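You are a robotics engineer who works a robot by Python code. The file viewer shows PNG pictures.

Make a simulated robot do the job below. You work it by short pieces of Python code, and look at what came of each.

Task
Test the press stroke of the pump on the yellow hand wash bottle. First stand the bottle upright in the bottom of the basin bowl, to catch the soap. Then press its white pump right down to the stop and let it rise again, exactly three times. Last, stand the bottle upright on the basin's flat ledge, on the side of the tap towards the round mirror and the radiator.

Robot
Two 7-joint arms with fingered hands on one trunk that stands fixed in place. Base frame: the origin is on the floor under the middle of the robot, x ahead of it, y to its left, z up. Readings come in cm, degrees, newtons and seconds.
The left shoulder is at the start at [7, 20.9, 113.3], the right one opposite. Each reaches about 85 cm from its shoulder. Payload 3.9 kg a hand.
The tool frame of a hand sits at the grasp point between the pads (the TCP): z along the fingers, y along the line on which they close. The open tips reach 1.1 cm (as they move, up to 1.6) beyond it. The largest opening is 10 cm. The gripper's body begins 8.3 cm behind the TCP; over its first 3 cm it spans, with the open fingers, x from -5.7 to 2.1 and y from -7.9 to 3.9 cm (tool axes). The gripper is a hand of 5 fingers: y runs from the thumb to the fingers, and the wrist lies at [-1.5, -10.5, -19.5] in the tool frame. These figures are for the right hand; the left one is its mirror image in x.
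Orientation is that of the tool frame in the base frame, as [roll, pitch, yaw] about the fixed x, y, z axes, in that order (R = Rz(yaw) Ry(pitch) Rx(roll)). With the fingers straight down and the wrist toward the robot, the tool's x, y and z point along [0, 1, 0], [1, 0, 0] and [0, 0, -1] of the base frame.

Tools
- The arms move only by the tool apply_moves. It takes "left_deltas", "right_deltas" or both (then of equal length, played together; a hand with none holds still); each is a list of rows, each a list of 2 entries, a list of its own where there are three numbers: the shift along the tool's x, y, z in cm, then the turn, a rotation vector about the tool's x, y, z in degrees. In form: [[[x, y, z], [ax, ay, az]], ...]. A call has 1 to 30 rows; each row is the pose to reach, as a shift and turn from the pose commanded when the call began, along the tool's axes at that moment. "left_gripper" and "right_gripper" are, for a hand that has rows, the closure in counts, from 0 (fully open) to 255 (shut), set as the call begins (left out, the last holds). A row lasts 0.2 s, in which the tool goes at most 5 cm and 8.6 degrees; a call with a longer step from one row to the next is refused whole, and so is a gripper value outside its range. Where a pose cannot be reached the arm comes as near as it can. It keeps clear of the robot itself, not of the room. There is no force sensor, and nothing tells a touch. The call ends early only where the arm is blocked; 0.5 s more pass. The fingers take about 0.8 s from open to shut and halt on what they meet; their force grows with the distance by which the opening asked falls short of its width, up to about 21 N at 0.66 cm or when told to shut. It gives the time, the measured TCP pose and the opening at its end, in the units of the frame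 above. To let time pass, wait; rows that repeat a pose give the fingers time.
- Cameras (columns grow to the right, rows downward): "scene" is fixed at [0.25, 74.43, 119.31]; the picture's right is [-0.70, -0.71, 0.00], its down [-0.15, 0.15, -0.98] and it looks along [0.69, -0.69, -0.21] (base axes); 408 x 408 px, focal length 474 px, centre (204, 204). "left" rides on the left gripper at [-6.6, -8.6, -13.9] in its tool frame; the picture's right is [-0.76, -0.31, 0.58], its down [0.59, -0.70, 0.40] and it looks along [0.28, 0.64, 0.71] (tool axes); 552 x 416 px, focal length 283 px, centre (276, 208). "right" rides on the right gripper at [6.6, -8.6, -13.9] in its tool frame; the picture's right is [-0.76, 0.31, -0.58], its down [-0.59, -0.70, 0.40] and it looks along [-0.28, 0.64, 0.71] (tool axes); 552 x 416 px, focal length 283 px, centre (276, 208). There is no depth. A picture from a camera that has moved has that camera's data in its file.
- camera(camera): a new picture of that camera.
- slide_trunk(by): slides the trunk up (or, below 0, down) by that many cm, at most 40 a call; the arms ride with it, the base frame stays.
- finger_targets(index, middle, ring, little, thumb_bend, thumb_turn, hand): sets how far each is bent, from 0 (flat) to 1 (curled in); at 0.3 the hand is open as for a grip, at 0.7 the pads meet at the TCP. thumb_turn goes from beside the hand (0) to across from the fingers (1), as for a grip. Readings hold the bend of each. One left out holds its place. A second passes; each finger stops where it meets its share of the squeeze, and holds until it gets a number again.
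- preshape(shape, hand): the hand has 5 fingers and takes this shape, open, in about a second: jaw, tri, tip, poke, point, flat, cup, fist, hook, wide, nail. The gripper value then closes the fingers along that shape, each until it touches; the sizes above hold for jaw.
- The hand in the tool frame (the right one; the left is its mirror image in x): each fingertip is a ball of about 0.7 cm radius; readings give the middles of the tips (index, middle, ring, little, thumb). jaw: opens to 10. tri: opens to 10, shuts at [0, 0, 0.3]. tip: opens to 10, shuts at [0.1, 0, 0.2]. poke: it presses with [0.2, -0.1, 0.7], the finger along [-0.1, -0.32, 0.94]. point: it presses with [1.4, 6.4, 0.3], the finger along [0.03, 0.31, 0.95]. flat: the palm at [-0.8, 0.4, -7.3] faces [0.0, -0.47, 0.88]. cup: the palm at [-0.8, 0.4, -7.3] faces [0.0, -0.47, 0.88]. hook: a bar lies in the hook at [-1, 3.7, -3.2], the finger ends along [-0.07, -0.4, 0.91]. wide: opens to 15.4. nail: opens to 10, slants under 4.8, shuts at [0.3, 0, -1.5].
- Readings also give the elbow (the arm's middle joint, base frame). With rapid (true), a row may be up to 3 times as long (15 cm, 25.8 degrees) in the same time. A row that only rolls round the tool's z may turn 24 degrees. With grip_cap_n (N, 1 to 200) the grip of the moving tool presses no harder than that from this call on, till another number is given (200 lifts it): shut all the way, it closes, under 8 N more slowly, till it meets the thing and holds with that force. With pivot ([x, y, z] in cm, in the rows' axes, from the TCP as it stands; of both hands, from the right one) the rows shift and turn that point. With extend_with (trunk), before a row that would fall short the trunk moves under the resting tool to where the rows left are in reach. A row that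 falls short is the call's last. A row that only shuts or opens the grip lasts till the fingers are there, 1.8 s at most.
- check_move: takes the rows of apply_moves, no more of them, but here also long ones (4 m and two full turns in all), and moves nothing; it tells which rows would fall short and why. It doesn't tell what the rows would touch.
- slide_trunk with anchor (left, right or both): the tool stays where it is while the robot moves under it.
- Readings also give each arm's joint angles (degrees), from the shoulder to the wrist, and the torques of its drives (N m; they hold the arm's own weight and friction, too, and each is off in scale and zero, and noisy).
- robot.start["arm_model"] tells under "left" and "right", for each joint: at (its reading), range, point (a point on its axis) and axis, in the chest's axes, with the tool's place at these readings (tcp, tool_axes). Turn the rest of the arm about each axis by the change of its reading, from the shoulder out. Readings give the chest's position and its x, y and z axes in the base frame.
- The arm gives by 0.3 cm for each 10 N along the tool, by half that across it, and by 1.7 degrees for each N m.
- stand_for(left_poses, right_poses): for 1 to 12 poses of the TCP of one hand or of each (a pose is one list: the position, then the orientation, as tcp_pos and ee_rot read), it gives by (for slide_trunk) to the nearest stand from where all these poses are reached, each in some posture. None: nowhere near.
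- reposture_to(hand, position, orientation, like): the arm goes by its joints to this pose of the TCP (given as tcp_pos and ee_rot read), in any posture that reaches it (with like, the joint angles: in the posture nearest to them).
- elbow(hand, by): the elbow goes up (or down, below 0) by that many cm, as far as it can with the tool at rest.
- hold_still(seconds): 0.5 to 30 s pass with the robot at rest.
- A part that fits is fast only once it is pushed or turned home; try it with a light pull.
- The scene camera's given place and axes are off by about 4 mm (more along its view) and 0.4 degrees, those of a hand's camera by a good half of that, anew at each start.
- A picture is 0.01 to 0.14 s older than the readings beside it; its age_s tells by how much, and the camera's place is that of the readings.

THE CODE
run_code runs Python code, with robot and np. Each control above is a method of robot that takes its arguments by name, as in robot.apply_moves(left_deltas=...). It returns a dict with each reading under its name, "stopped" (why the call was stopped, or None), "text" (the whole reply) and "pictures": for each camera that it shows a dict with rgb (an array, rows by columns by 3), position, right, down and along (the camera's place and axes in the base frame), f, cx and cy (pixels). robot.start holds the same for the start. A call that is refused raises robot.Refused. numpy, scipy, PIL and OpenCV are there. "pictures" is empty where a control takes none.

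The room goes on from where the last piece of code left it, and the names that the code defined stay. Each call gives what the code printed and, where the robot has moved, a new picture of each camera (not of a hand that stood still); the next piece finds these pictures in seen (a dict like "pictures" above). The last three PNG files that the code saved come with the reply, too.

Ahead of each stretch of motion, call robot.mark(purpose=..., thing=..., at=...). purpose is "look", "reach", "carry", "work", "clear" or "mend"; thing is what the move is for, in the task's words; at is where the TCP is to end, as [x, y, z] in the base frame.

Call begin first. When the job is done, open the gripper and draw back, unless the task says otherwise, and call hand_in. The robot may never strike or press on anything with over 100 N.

Request:
begin()

```text
The code runs in /workdir/runs/start0.
time: 0.0
left_tcp_pos: [32.78, 28.26, 124.29]
left_ee_rot: [180.0, 0.0, 107.5]
left_width: 9.99
left_shape: jaw
left_bend: [0.3, 0.3, 0.3, 0.3, 0.3, 0.98]
left_fingertips: [[-0.61, 5.48, 0.06], [1.11, 5.7, 0.38], [2.85, 5.79, -0.11], [4.35, 5.45, -2.04], [-0.02, -5.76, 0.33]]
left_joint angles: [169.6, 78.6, 72.9, 124.8, -12.8, -150.9, 122.2]
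left_joint torques: [5.11, -7.25, 3.26, -4.63, -0.68, -0.47, 0.04]
left_elbow: [9.41, 48.41, 121.45]
right_tcp_pos: [53.09, 0.02, 115.44]
right_ee_rot: [-180.0, 0.0, 107.6]
right_width: 10.0
right_shape: jaw
right_bend: [0.3, 0.3, 0.3, 0.3, 0.3, 0.98]
right_fingertips: [[0.58, 5.49, 0.0], [-1.16, 5.66, 0.4], [-2.78, 5.73, -0.03], [-4.28, 5.3, -2.07], [0.02, -5.76, 0.33]]
right_joint angles: [144.2, 28.1, 62.7, 98.6, 89.8, 71.4, -152.1]
right_joint torques: [11.61, 1.75, 6.82, -5.93, -0.43, -0.66, -0.09]
right_elbow: [23.77, -32.3, 134.32]
trunk travel left (down, up): [-77.5, 6.5]
chest position: [-0.05, -0.01, 113.37]
chest axes: [[1.0, 0.0, 0.0], [0.0, 1.0, 0.0], [0.0, 0.0, 1.0]]
at 0 s; pictures: scene, right, left
```

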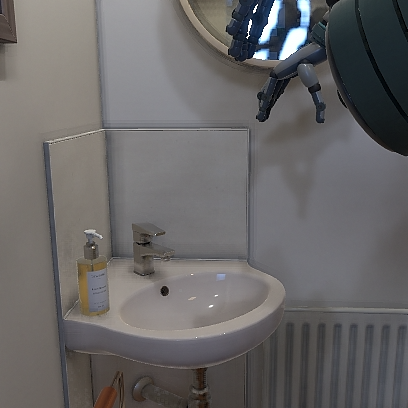

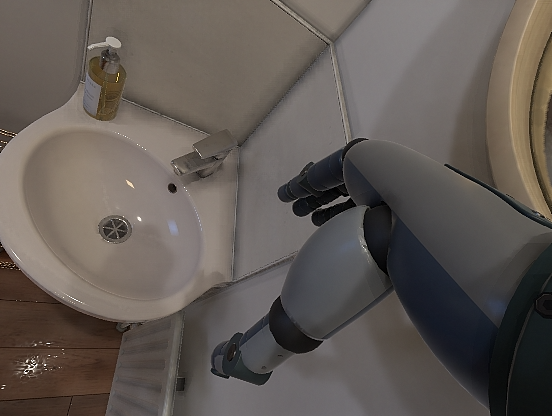

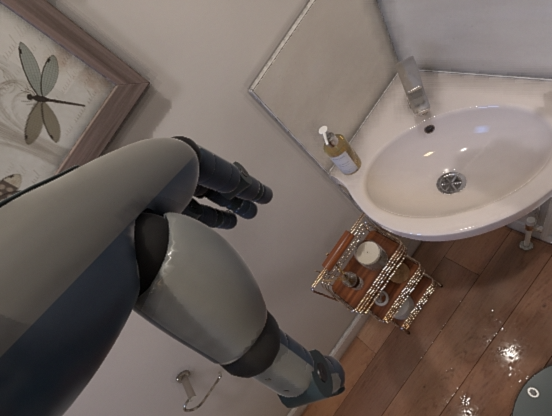

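```python
import numpy as np, cv2
from PIL import Image
S=robot.start
print(S.keys())
for k,p in S['pictures'].items():
    print(k,{a:(np.round(b,4) if a!='rgb' else b.shape) for a,b in p.items()})
print(S['arm_model'])
P0=S['pictures']
for k,p in P0.items():
    im=Image.fromarray(p['rgb']); im=im.resize((im.width*3,im.height*3),Image.LANCZOS); im.save(f's0_{k}.png')
```

```text
dict_keys(['stopped', 'text', 'time', 'left_tcp_pos', 'left_ee_rot', 'left_width', 'left_shape', 'left_bend', 'left_fingertips', 'left_joint angles', 'left_joint torques', 'left_elbow', 'right_tcp_pos', 'right_ee_rot', 'right_width', 'right_shape', 'right_bend', 'right_fingertips', 'right_joint angles', 'right_joint torques', 'right_elbow', 'trunk travel left (down, up)', 'chest position', 'chest axes', 'pictures', 'arm_model'])
scene {'position': array([  0.25,  74.43, 119.31]), 'right': array([-0.704 , -0.7102,  0.    ]), 'down': array([-0.1488,  0.1475, -0.9778]), 'along': array([ 0.6945, -0.6883, -0.2095]), 'f': np.float64(474.0), 'cx': np.float64(204.0), 'cy': np.float64(204.0), 'age_s': np.float64(0.042), 'rgb': (408, 408, 3)}
right {'position': array([ 42.73,   3.75, 129.35]), 'right': array([ 0.5221, -0.6292,  0.5758]), 'down': array([-0.4923, -0.7737, -0.3989]), 'along': array([ 0.6964, -0.0753, -0.7136]), 'f': np.float64(282.7), 'cx': np.float64(276.0), 'cy': np.float64(208.0), 'age_s': np.float64(0.044), 'rgb': (416, 552, 3)}
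left {'position': array([ 26.54,  19.42, 138.09]), 'right': array([-0.0648, -0.8146, -0.5764]), 'down': array([-0.8475,  0.3499, -0.3992]), 'along': array([ 0.5269,  0.4627, -0.713 ]), 'f': np.float64(282.7), 'cx': np.float64(276.0), 'cy': np.float64(208.0), 'age_s': np.float64(0.024), 'rgb': (416, 552, 3)}
{'left': {'at': [169.6, 78.57, 72.88, 124.8, -12.84, -150.87, 122.22], 'range': [[-66.0, 170.0], [-23.0, 147.0], [-147.0, 147.0], [2.0, 144.0], [-164.0, 164.0], [-164.0, 164.0], [-172.0, 172.0]], 'point': [[7.0, 13.95, 0.0], [7.0, 20.87, 0.0], [7.31, 29.35, 1.69], [9.39, 48.55, 8.19], [14.09, 42.91, 16.63], [22.25, 26.54, 30.41], [25.41, 27.53, 26.02]], 'axis': [[0.0, -1.0, 0.0], [-0.9836, 0.0, 0.1806], [-0.0358, -0.9802, -0.1949], [0.8879, 0.0583, -0.4563], [-0.3562, 0.7149, -0.6017], [-0.9838, 0.1743, -0.0419], [-0.5743, -0.1802, 0.7986]], 'slides': [False, False, False, False, False, False, False], 'tcp': [32.74, 28.25, 10.92], 'tool_axes': [[-0.3004, 0.9538, -0.0008], [0.9538, 0.3004, 0.0001], [0.0004, -0.0007, -1.0]]}, 'right': {'at': [144.2, 28.06, 62.72, 98.61, 89.75, 71.43, -152.1], 'range': [[-66.0, 170.0], [-23.0, 147.0], [-147.0, 147.0], [2.0, 144.0], [-164.0, 164.0], [-164.0, 164.0], [-172.0, 172.0]], 'point': [[7.0, -13.95, 0.0], [7.0, -20.88, 0.0], [11.46, -24.94, 6.19], [23.7, -32.1, 20.83], [31.22, -24.02, 22.57], [43.41, -4.64, 21.72], [46.57, -3.64, 17.33]], 'axis': [[0.0, -1.0, 0.0], [0.8111, 0.0, -0.5849], [0.5161, -0.4705, 0.7157], [-0.5947, 0.4045, 0.6947], [0.5321, 0.8459, -0.037], [-0.2535, 0.7226, -0.6431], [0.5733, 0.1824, -0.7988]], 'slides': [False, False, False, False, False, False, False], 'tcp': [52.98, -0.02, 2.22], 'tool_axes': [[-0.3028, 0.9531, 0.0004], [0.9531, 0.3028, -0.0002], [-0.0003, 0.0003, -1.0]]}}
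at 0 s; pictures: s0_scene.png, s0_right.png, s0_left.png
```

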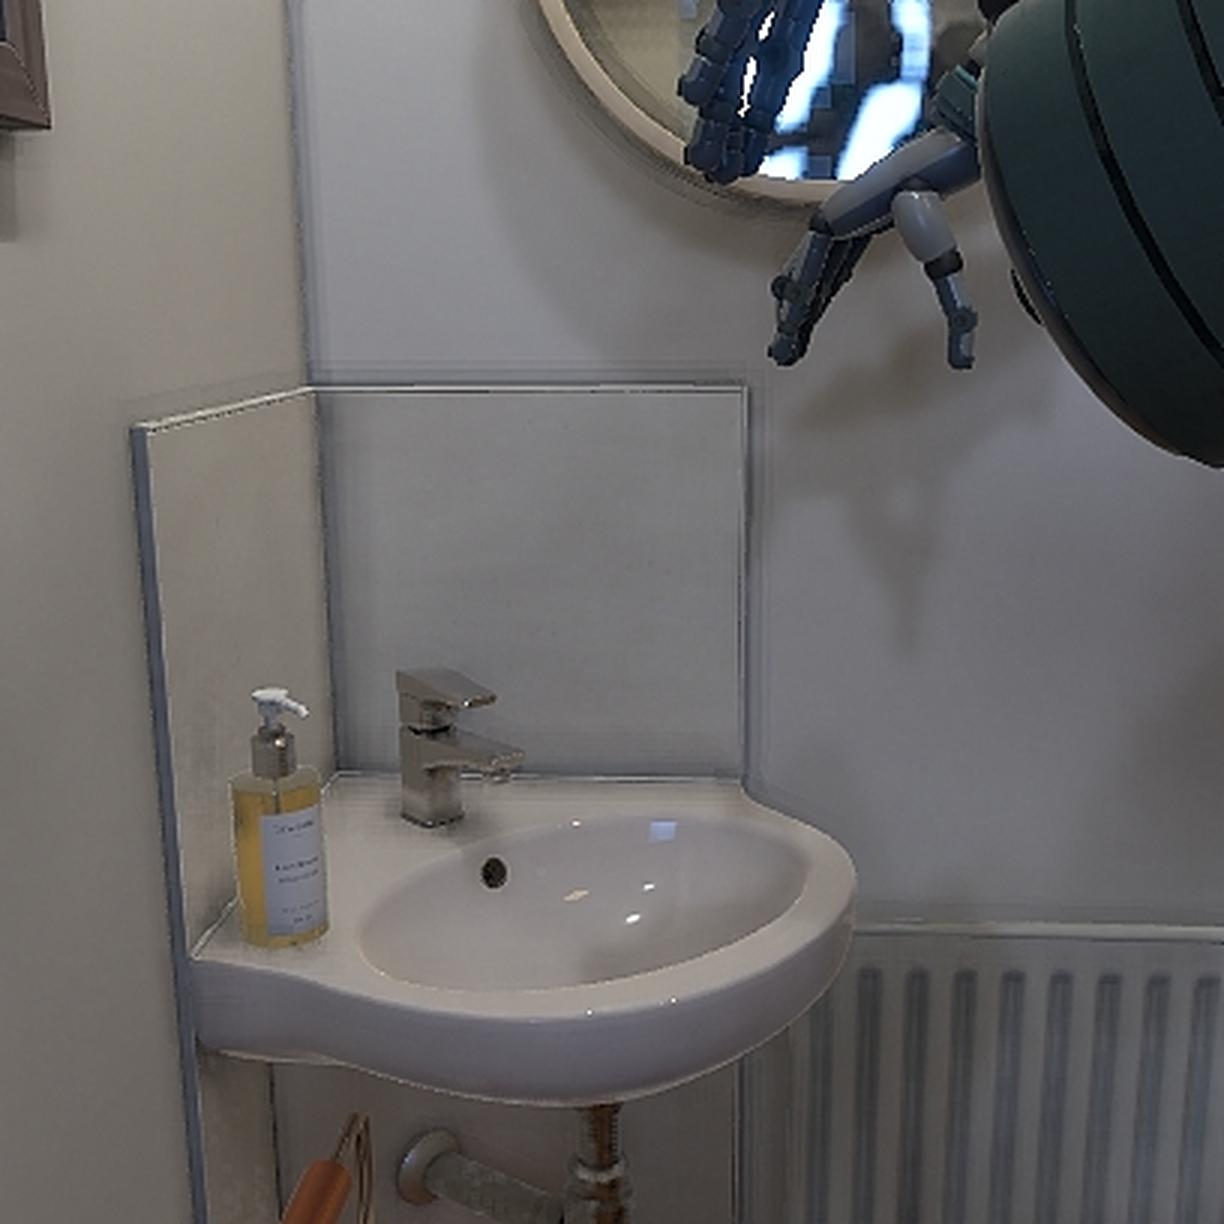

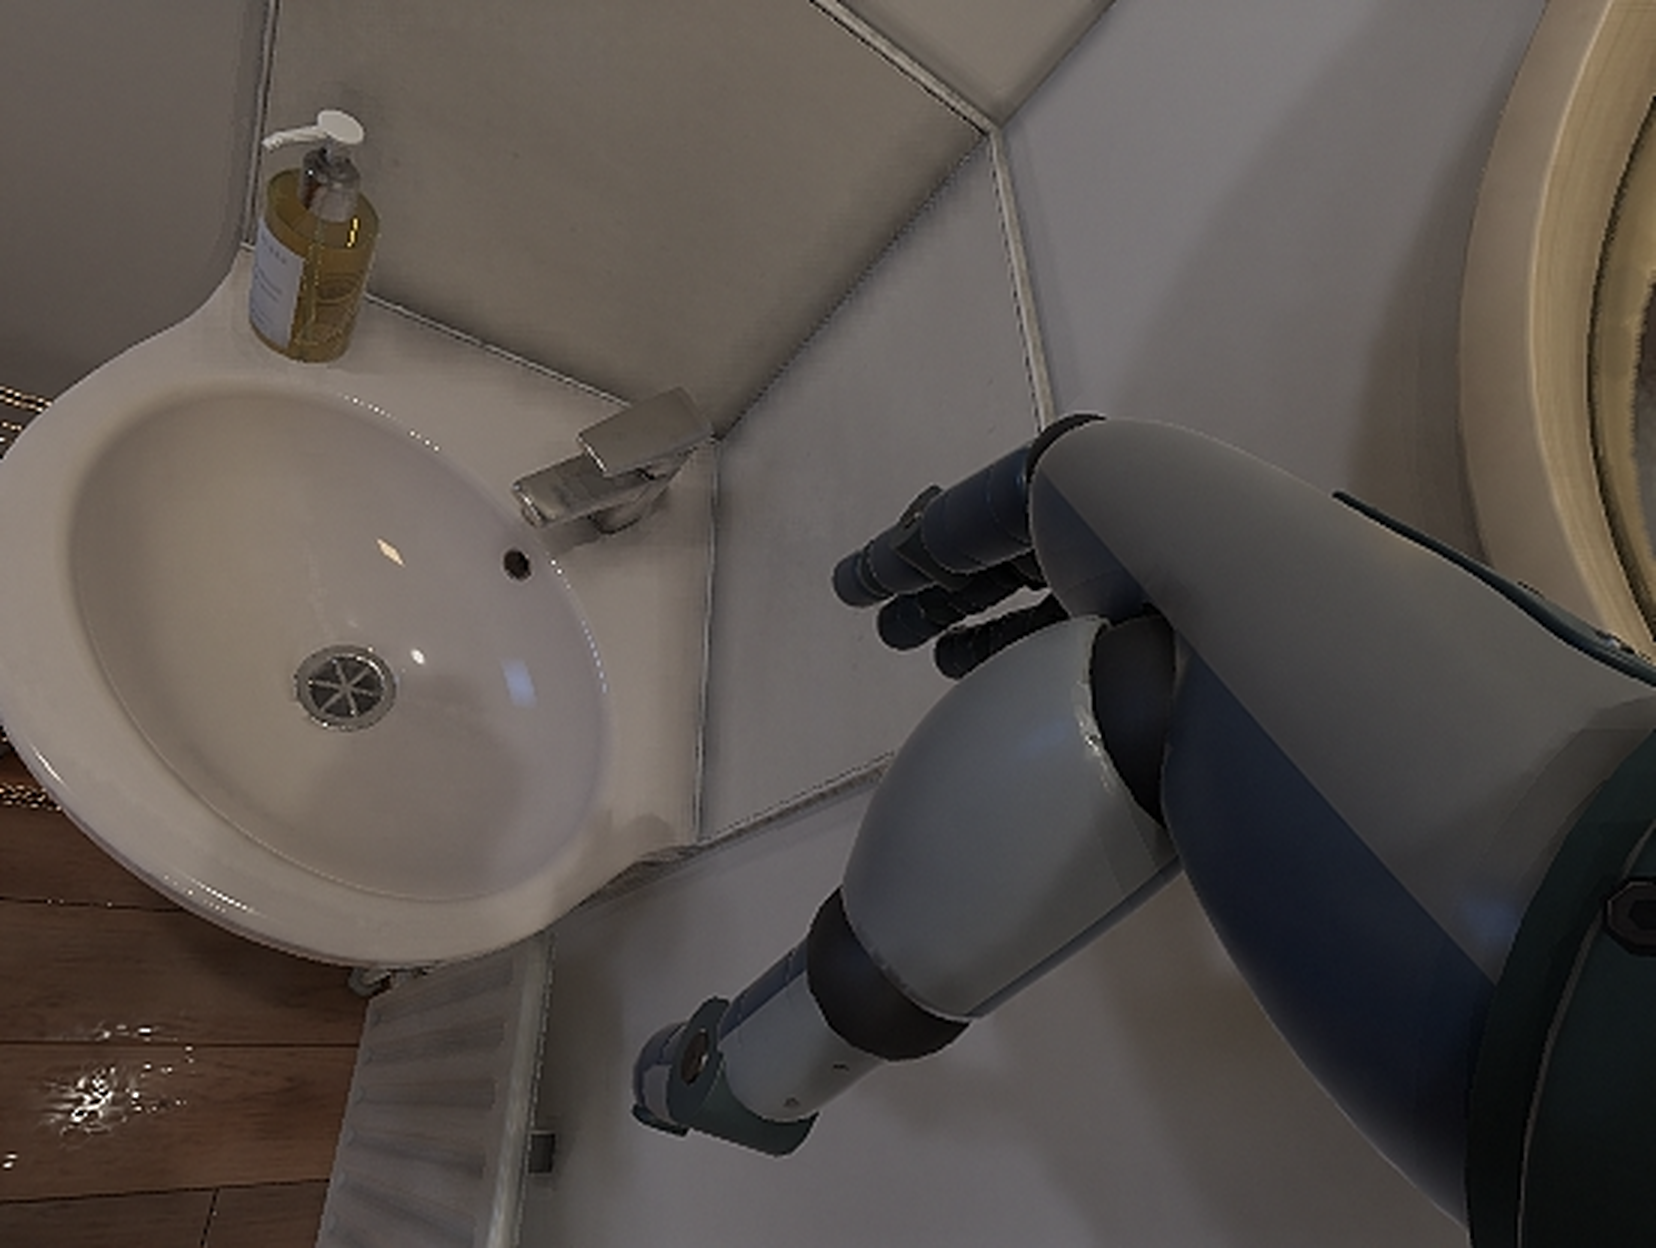

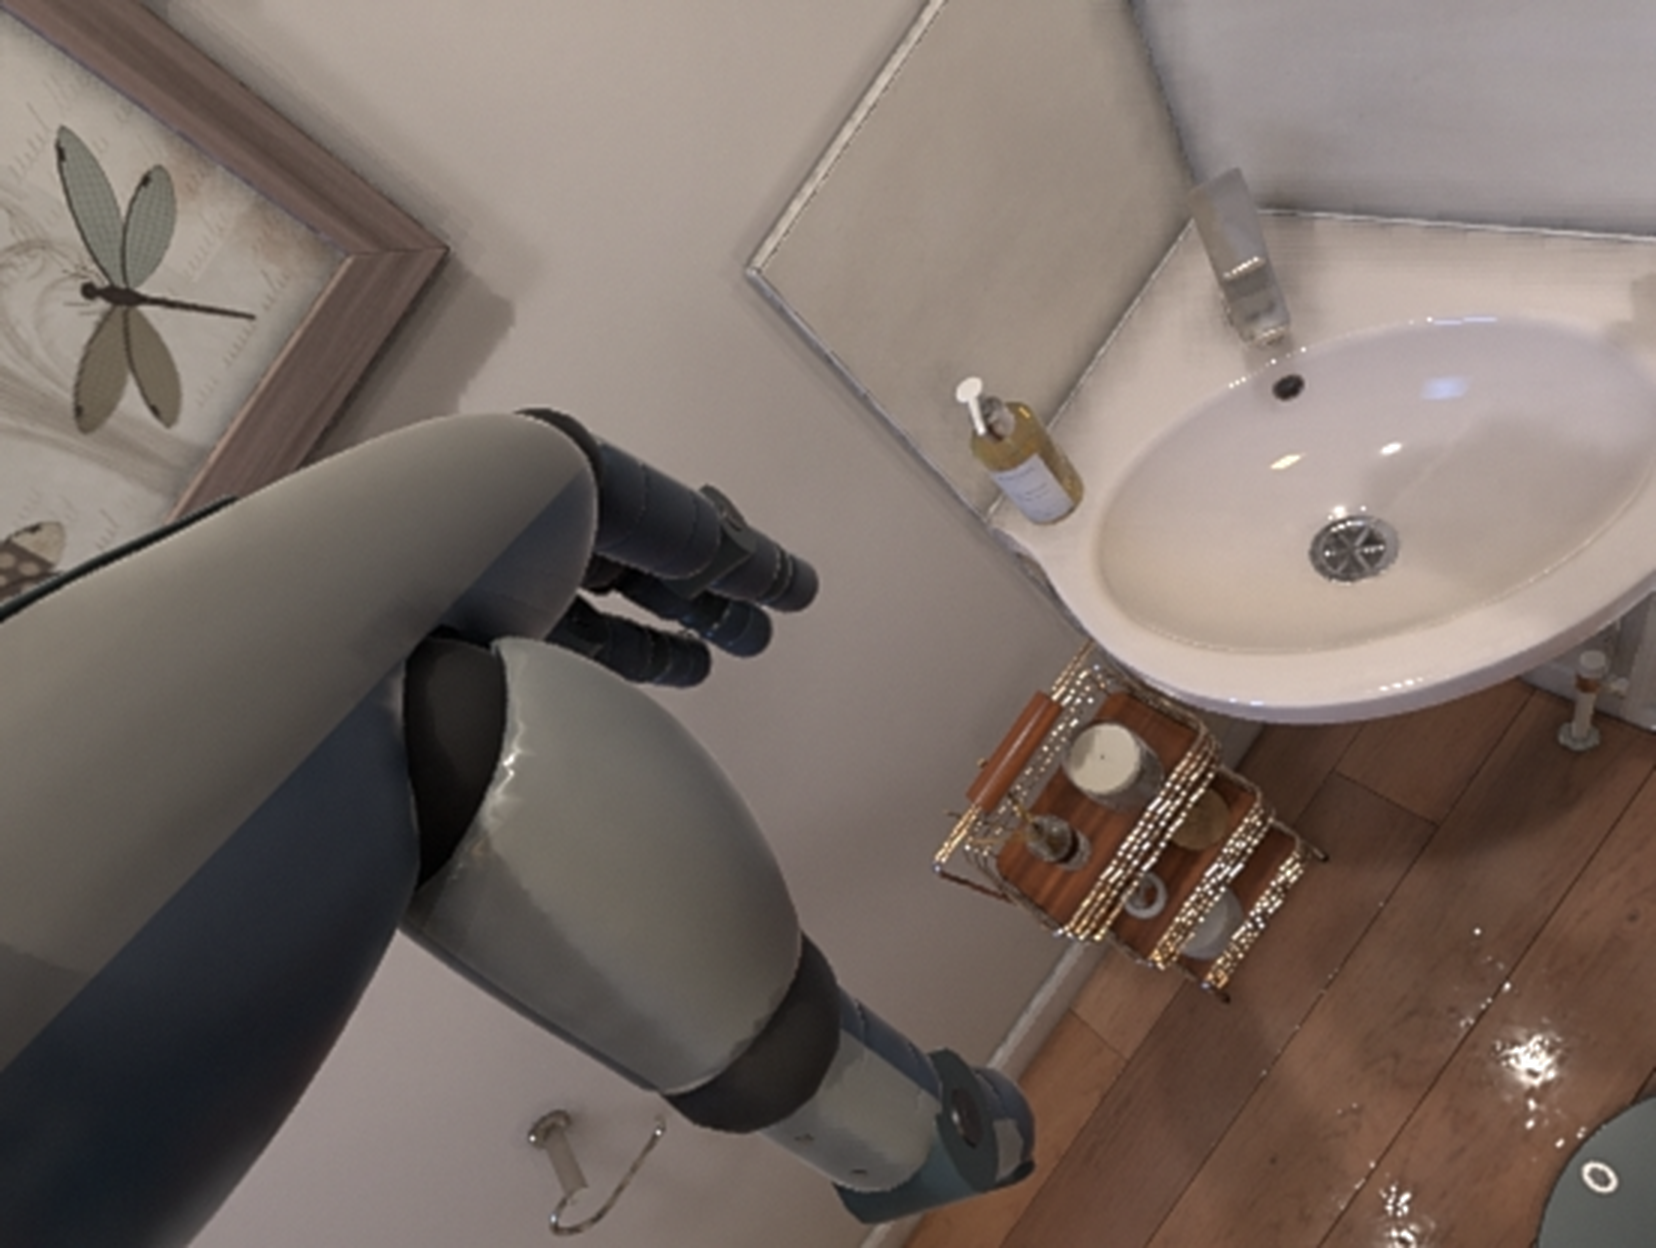

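```python
from PIL import ImageDraw
from scipy.spatial.transform import Rotation as Rot
def ray(p,u,v):
    d=np.array(p['along'])+np.array(p['right'])*(u-p['cx'])/p['f']+np.array(p['down'])*(v-p['cy'])/p['f']
    return np.array(p['position'],float),d/np.linalg.norm(d)
def proj(p,X):
    d=np.array(X,float)-p['position']; z=d@p['along']
    return np.stack([p['cx']+p['f']*(d@p['right'])/z,p['cy']+p['f']*(d@p['down'])/z],-1)
def tri(obs):
    A=np.zeros((3,3));b=np.zeros(3)
    for p,u,v in obs:
        o,d=ray(p,u,v);M=np.eye(3)-np.outer(d,d);A+=M;b+=M@o
    X=np.linalg.solve(A,b)
    return X,[np.round(proj(p,X)-[u,v],1) for p,u,v in obs]
def onz(p,u,v,z):
    o,d=ray(p,u,v);return o+d*(z-o[2])/d[2]
def crop(p,box,s,name,grid=10,pts=None,gain=1.0,lines=None):
    x0,y0,x1,y1=box
    rgb=np.clip(p['rgb'].astype(float)*gain,0,255).astype(np.uint8)
    im=Image.fromarray(rgb).crop(box).resize(((x1-x0)*s,(y1-y0)*s),Image.BICUBIC)
    d=ImageDraw.Draw(im)
    if grid:
        for x in range((x0//grid+1)*grid,x1,grid):
            d.line([((x-x0)*s,0),((x-x0)*s,8)],fill=(0,255,255)); d.text(((x-x0)*s+2,8),str(x),fill=(0,255,255))
            for y in range((y0//grid+1)*grid,y1,grid):
                d.ellipse([(x-x0)*s-1,(y-y0)*s-1,(x-x0)*s+1,(y-y0)*s+1],fill=(0,255,255))
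        for y in range((y0//grid+1)*grid,y1,grid):
            d.line([(0,(y-y0)*s),(8,(y-y0)*s)],fill=(0,255,255)); d.text((10,(y-y0)*s-5),str(y),fill=(0,255,255))
    if pts is not None:
        for X in pts:
            u,v=proj(p,X); u=(u-x0)*s;v=(v-y0)*s
            d.ellipse([u-2,v-2,u+2,v+2],fill=(255,0,0))
    if lines is not None:
        for L in lines:
            uv=(proj(p,np.array(L))-[x0,y0])*s
            d.line([tuple(a) for a in uv],fill=(255,0,0))
    if name: im.save(name)
    return im
crop(P0['scene'],(55,210,195,335),9,'a.png',gain=1.4)
crop(P0['right'],(60,25,150,130),11,'b.png',gain=1.7)
crop(P0['left'],(305,112,380,190),14,'c.png',gain=1.2)
```

```text
at 0 s; pictures: a.png, b.png, c.png
```

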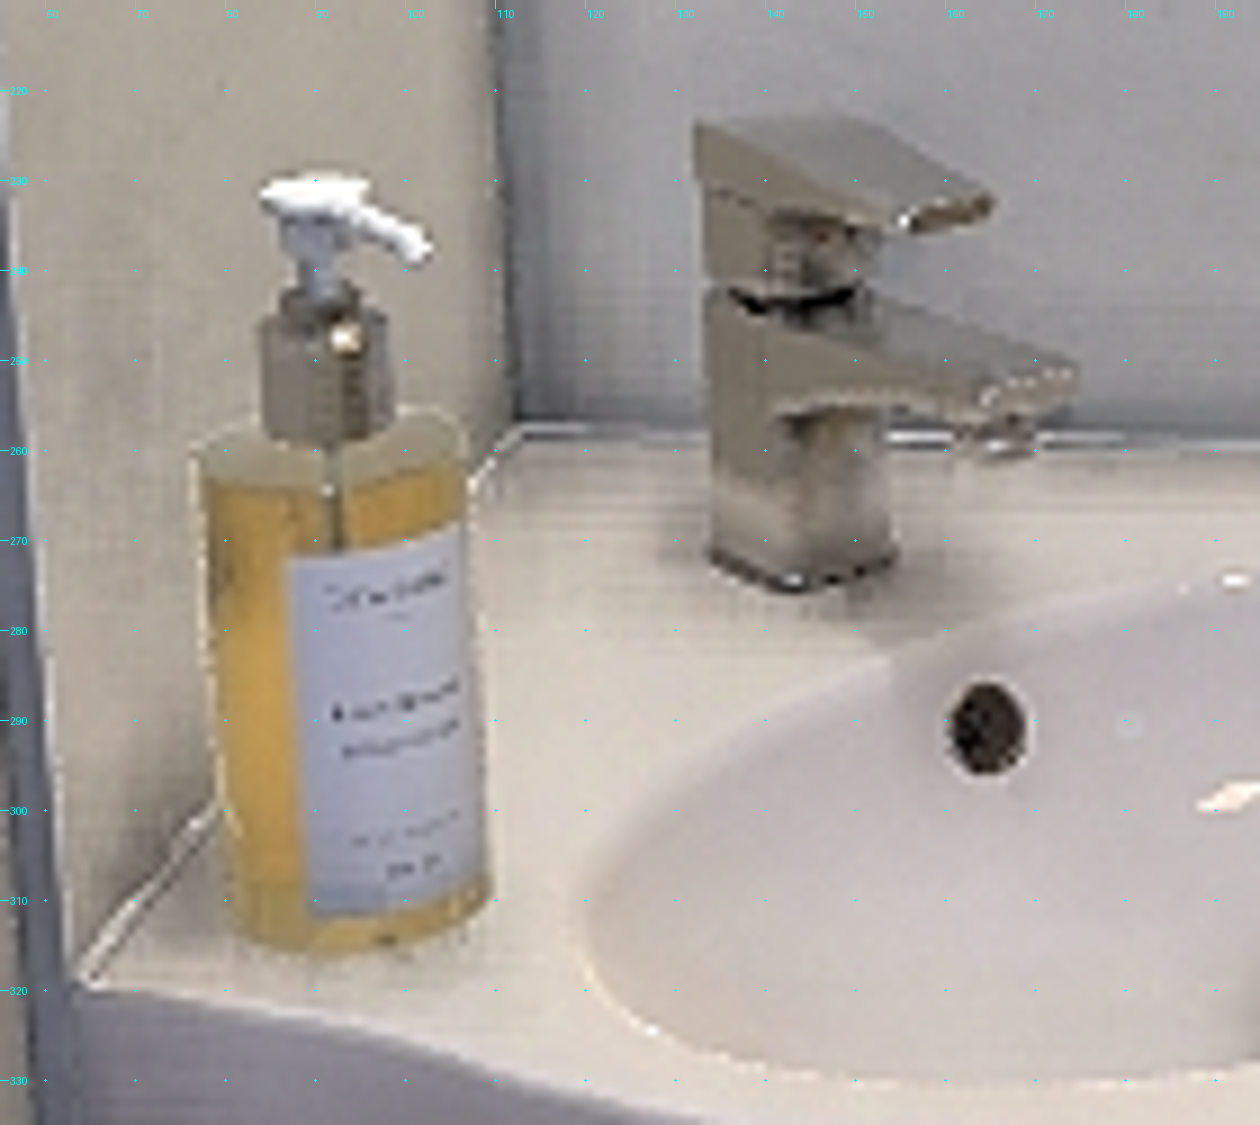

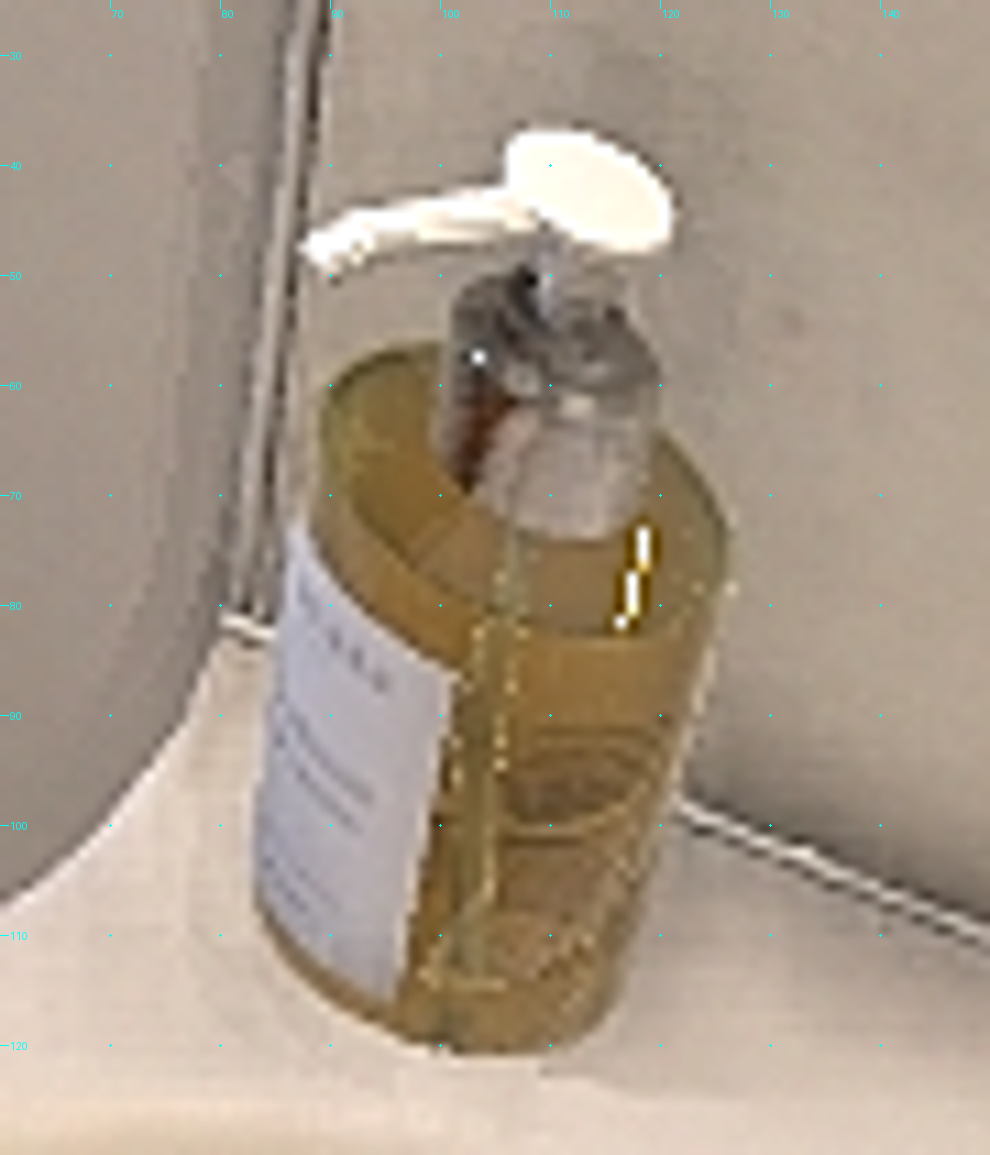

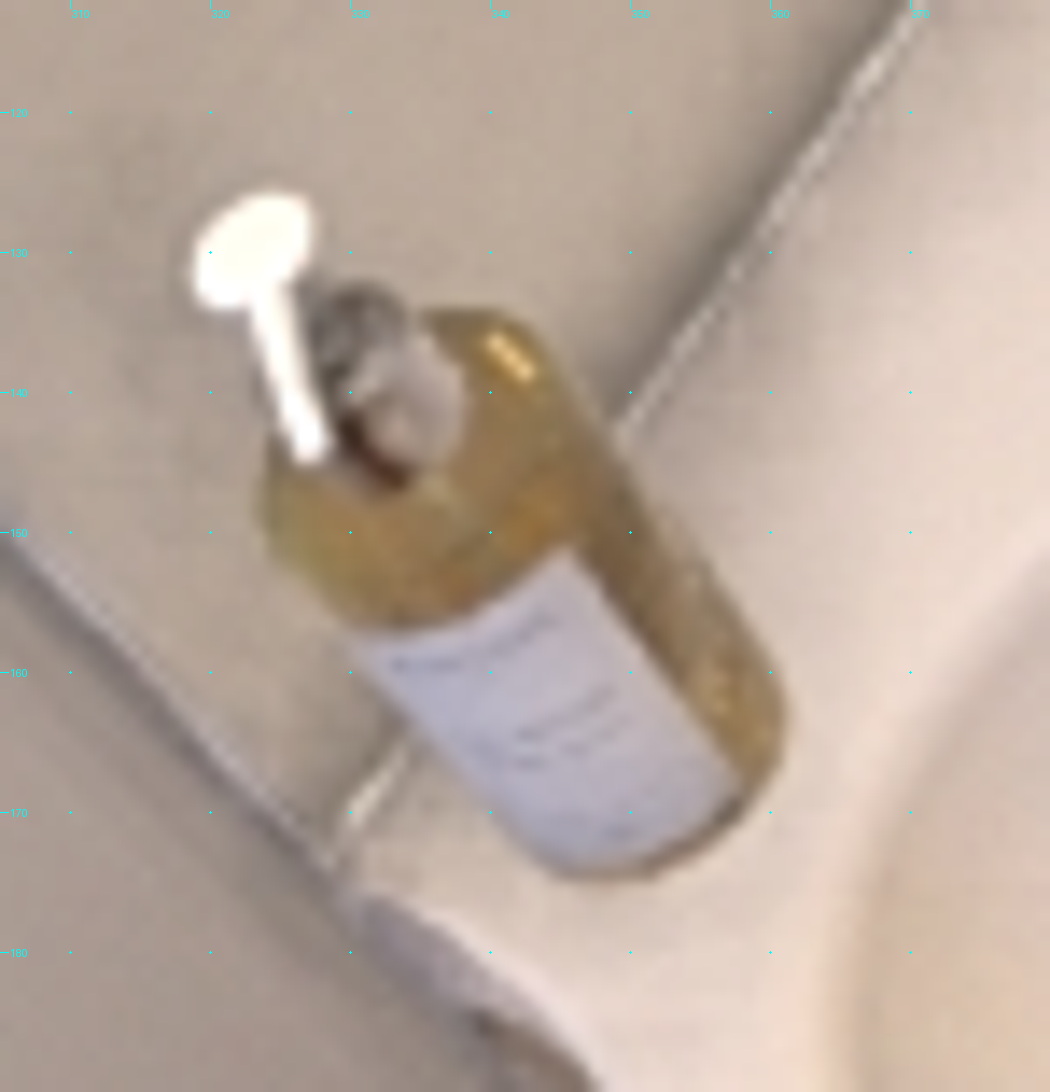

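```python
sc,rc,lc=P0['scene'],P0['right'],P0['left']
pts={
'head':[(sc,90,231),(rc,113.5,42.2),(lc,323.1,129.8)],
'nozzle':[(sc,101.7,237.7),(rc,89,48),(lc,327.2,143.8)],
'overflow':[(sc,164.6,290.9),(rc,517/3,564/3),(lc,1288/3,386/3)],
'drain':[(rc,346/3,688/3),(lc,1353/3,547/3)],
'ledge_L':[(sc,64.5,319),(rc,81,81.7),(lc,329,173.5)],
'corner_low':[(sc,112.5,258),(rc,716/3,440/3)],
'corner_top':[(sc,311/3,389/3),(rc,993/3,130/3)],
'ledge_R':[(sc,745/3,782/3),(rc,699/3,845/3)],
'tile_L_top':[(sc,143/3,428/3),(lc,752/3,271/3)],
'label_top':[(rc,101.5,86.5),(lc,345.5,151)],
'label_bot':[(rc,95.5,116),(lc,357.7,168)],
'spoutL':[(sc,164,254),(rc,514/3,489/3),(lc,1249/3,341/3)],
'leverL':[(sc,155,234),(rc,580/3,436/3),(lc,1225/3,272/3)],
'leverR':[(sc,165,232),(rc,610/3,476/3),(lc,1264/3,259/3)],
'leverBL':[(sc,132.5,224),(rc,681/3,388/3),(lc,1191/3,192/3)],
'leverBR':[(sc,149,223),(rc,712/3,429/3),(lc,1238/3,168/3)],
}
W={}
for k,o in pts.items():
    X,r=tri(o);W[k]=X;print(k,np.round(X,2),r)
```

```text
head [69.85 32.85 97.62] [array([0.8, 0.4]), array([ 1.4, -1. ]), array([-0.3,  0.8])]
nozzle [66.35 32.79 97.11] [array([0.8, 0.6]), array([ 1.1, -1.1]), array([-0.3,  0.5])]
overflow [71.95 14.87 81.  ] [array([ 0.2, -0.5]), array([1.2, 0.6]), array([-1.1,  1.2])]
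drain [60.98 15.01 75.14] [array([-0.2,  0.6]), array([-0.5, -0.3])]
ledge_L [70.33 38.51 83.21] [array([ 0. , -0.4]), array([0.8, 0.3]), array([-0.3,  0.6])]
corner_low [90.42 15.17 83.71] [array([0. , 0.1]), array([ 0.1, -0.1])]
corner_top [ 91.52  15.2  113.08] [array([0.6, 1.4]), array([ 1.2, -2.2])]
ledge_R [66.91 -5.49 83.95] [array([-1.5, -0.6]), array([-0.6,  2. ])]
tile_L_top [ 71.08  39.03 113.14] [array([-0.2, -0.2]), array([0.2, 0.1])]
label_top [67.39 30.91 91.64] [array([ 0.1, -0.3]), array([0.1, 0.2])]
label_bot [67.37 30.97 84.57] [array([ 0. , -0.1]), array([0., 0.])]
spoutL [69.68 16.5  89.83] [array([1.1, 0. ]), array([ 2. , -0.2]), array([-1.5,  1.5])]
leverL [72.69 16.3  93.36] [array([ 0.9, -0.2]), array([2.2, 0. ]), array([-1.6,  2. ])]
leverR [72.5  13.85 93.22] [array([0.8, 0.4]), array([ 0.9, -0.5]), array([-0.8,  0.5])]
leverBL [80.52 16.1  93.97] [array([ 0.9, -0.2]), array([2. , 0.3]), array([-1.7,  2.1])]
leverBR [79.7  12.89 94.15] [array([-1.4, -1.9]), array([0.8, 1.7]), array([-0.1,  2.4])]
at 0 s; pictures: none, as the robot has not moved
```

```python
def topview(p,z,xr=(40,95),yr=(-15,45),s=16,gain=1.3,name=None,circles=None):
    xs=np.arange(xr[1],xr[0],-1/s); ys=np.arange(yr[1],yr[0],-1/s)
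    X,Y=np.meshgrid(xs,ys,indexing='ij')
    uv=proj(p,np.stack([X,Y,np.full_like(X,z)],-1))-0.5
    im=cv2.remap(p['rgb'],uv[...,0].astype(np.float32),uv[...,1].astype(np.float32),cv2.INTER_CUBIC)
    im=Image.fromarray(np.clip(im*gain,0,255).astype(np.uint8));d=ImageDraw.Draw(im)
    for x in range(int(np.ceil(xr[0]/5)*5),int(xr[1])+1,5):
        d.text((2,(xr[1]-x)*s),str(x),fill=(0,255,255))
        for y in range(int(np.ceil(yr[0]/5)*5),int(yr[1])+1,5):
            a,b=(yr[1]-y)*s,(xr[1]-x)*s; d.ellipse([a-1.5,b-1.5,a+1.5,b+1.5],fill=(0,255,255))
    for y in range(int(np.ceil(yr[0]/5)*5),int(yr[1])+1,5): d.text(((yr[1]-y)*s,2),str(y),fill=(0,255,255))
    for (x,y,r) in circles or []:
        a,b=(yr[1]-y)*s,(xr[1]-x)*s; d.ellipse([a-r*s,b-r*s,a+r*s,b+r*s],outline=(255,0,0))
    if name: im.save(name)
    return im
topview(rc,83.4,name='a.png',gain=1.7,circles=[(69.85,32.85,2.8)]);topview(lc,83.4,name='b.png',gain=1.1,circles=[(69.85,32.85,2.8)]);topview(sc,83.4,name='c.png',circles=[(69.85,32.85,2.8)])
```

```text
at 0 s; pictures: a.png, b.png, c.png
```

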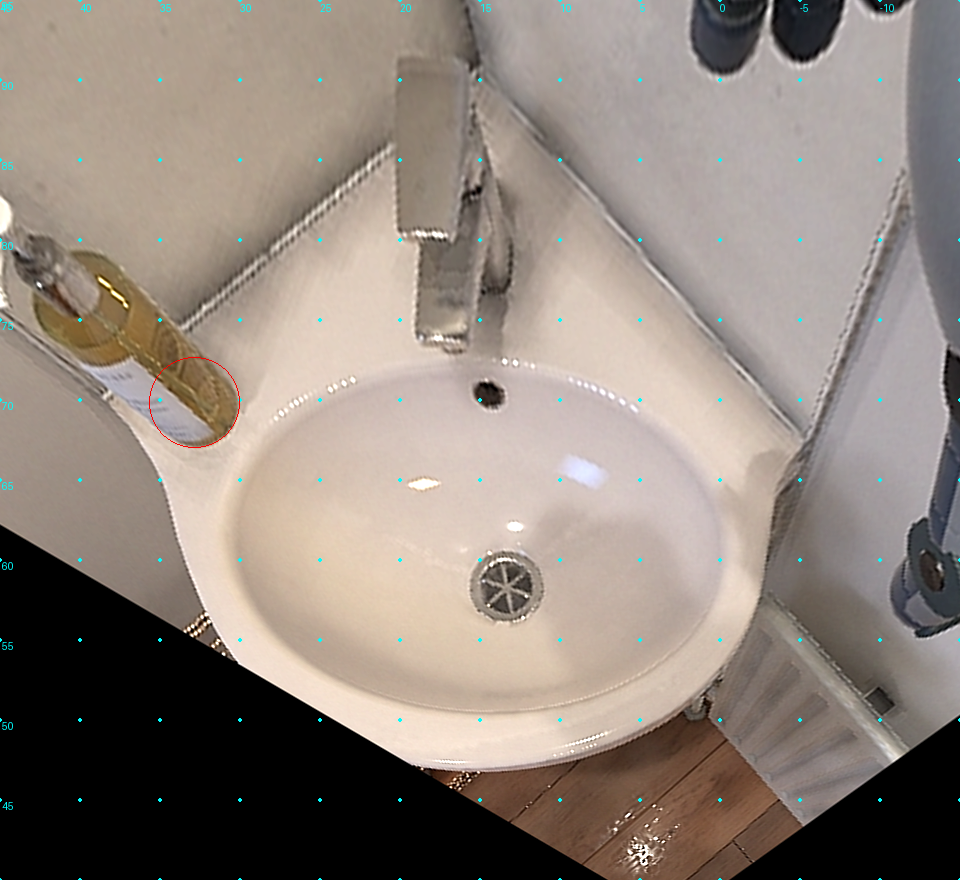

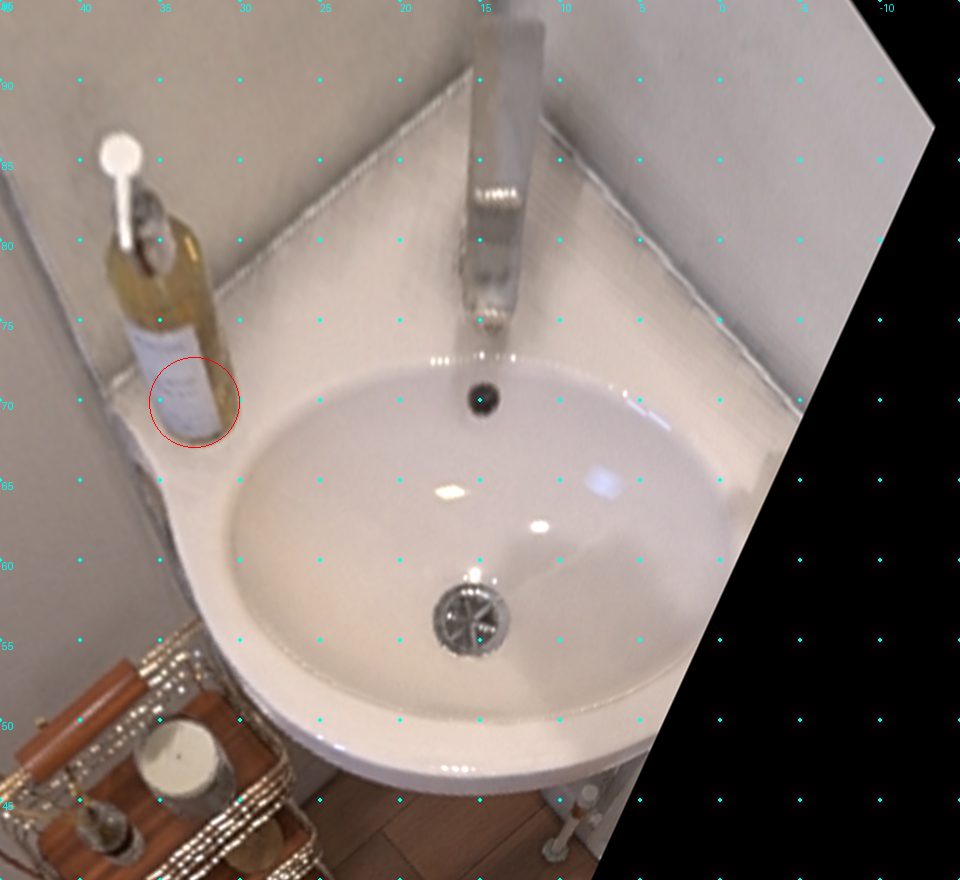

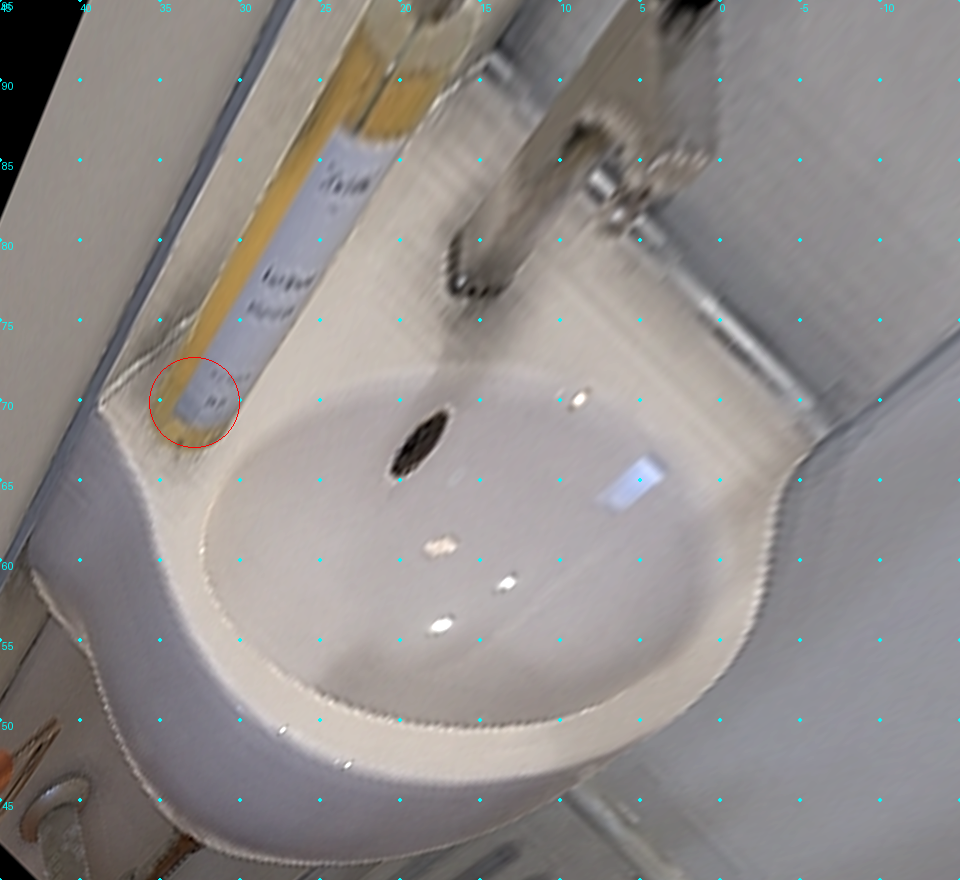

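```python
def circ(c,r,z,n=48):
    a=np.linspace(0,2*np.pi,n+1);return np.stack([c[0]+r*np.cos(a),c[1]+r*np.sin(a),np.full_like(a,z)],-1)
def bottle(c,z0):
    return [circ(c,r,z0+h) for r,h in BM]
BM=[(2.65,0.1),(2.65,9.2),(1.25,9.6),(1.25,11.6),(0.8,12.2),(1.1,14.2)]
c=(69.8,32.8)
c_s=(69.9,32.95)
crop(sc,(65,222,125,322),11,'a.png',gain=1.3,lines=bottle(c_s,83.5))
crop(rc,(70,28,140,128),11,'b.png',gain=1.7,lines=bottle((69.7,32.9),83.4))
crop(lc,(312,118,372,182),16,'c.png',gain=1.2,lines=bottle((69.85,32.85),83.5))
```

```text
at 0 s; pictures: a.png, b.png, c.png
```

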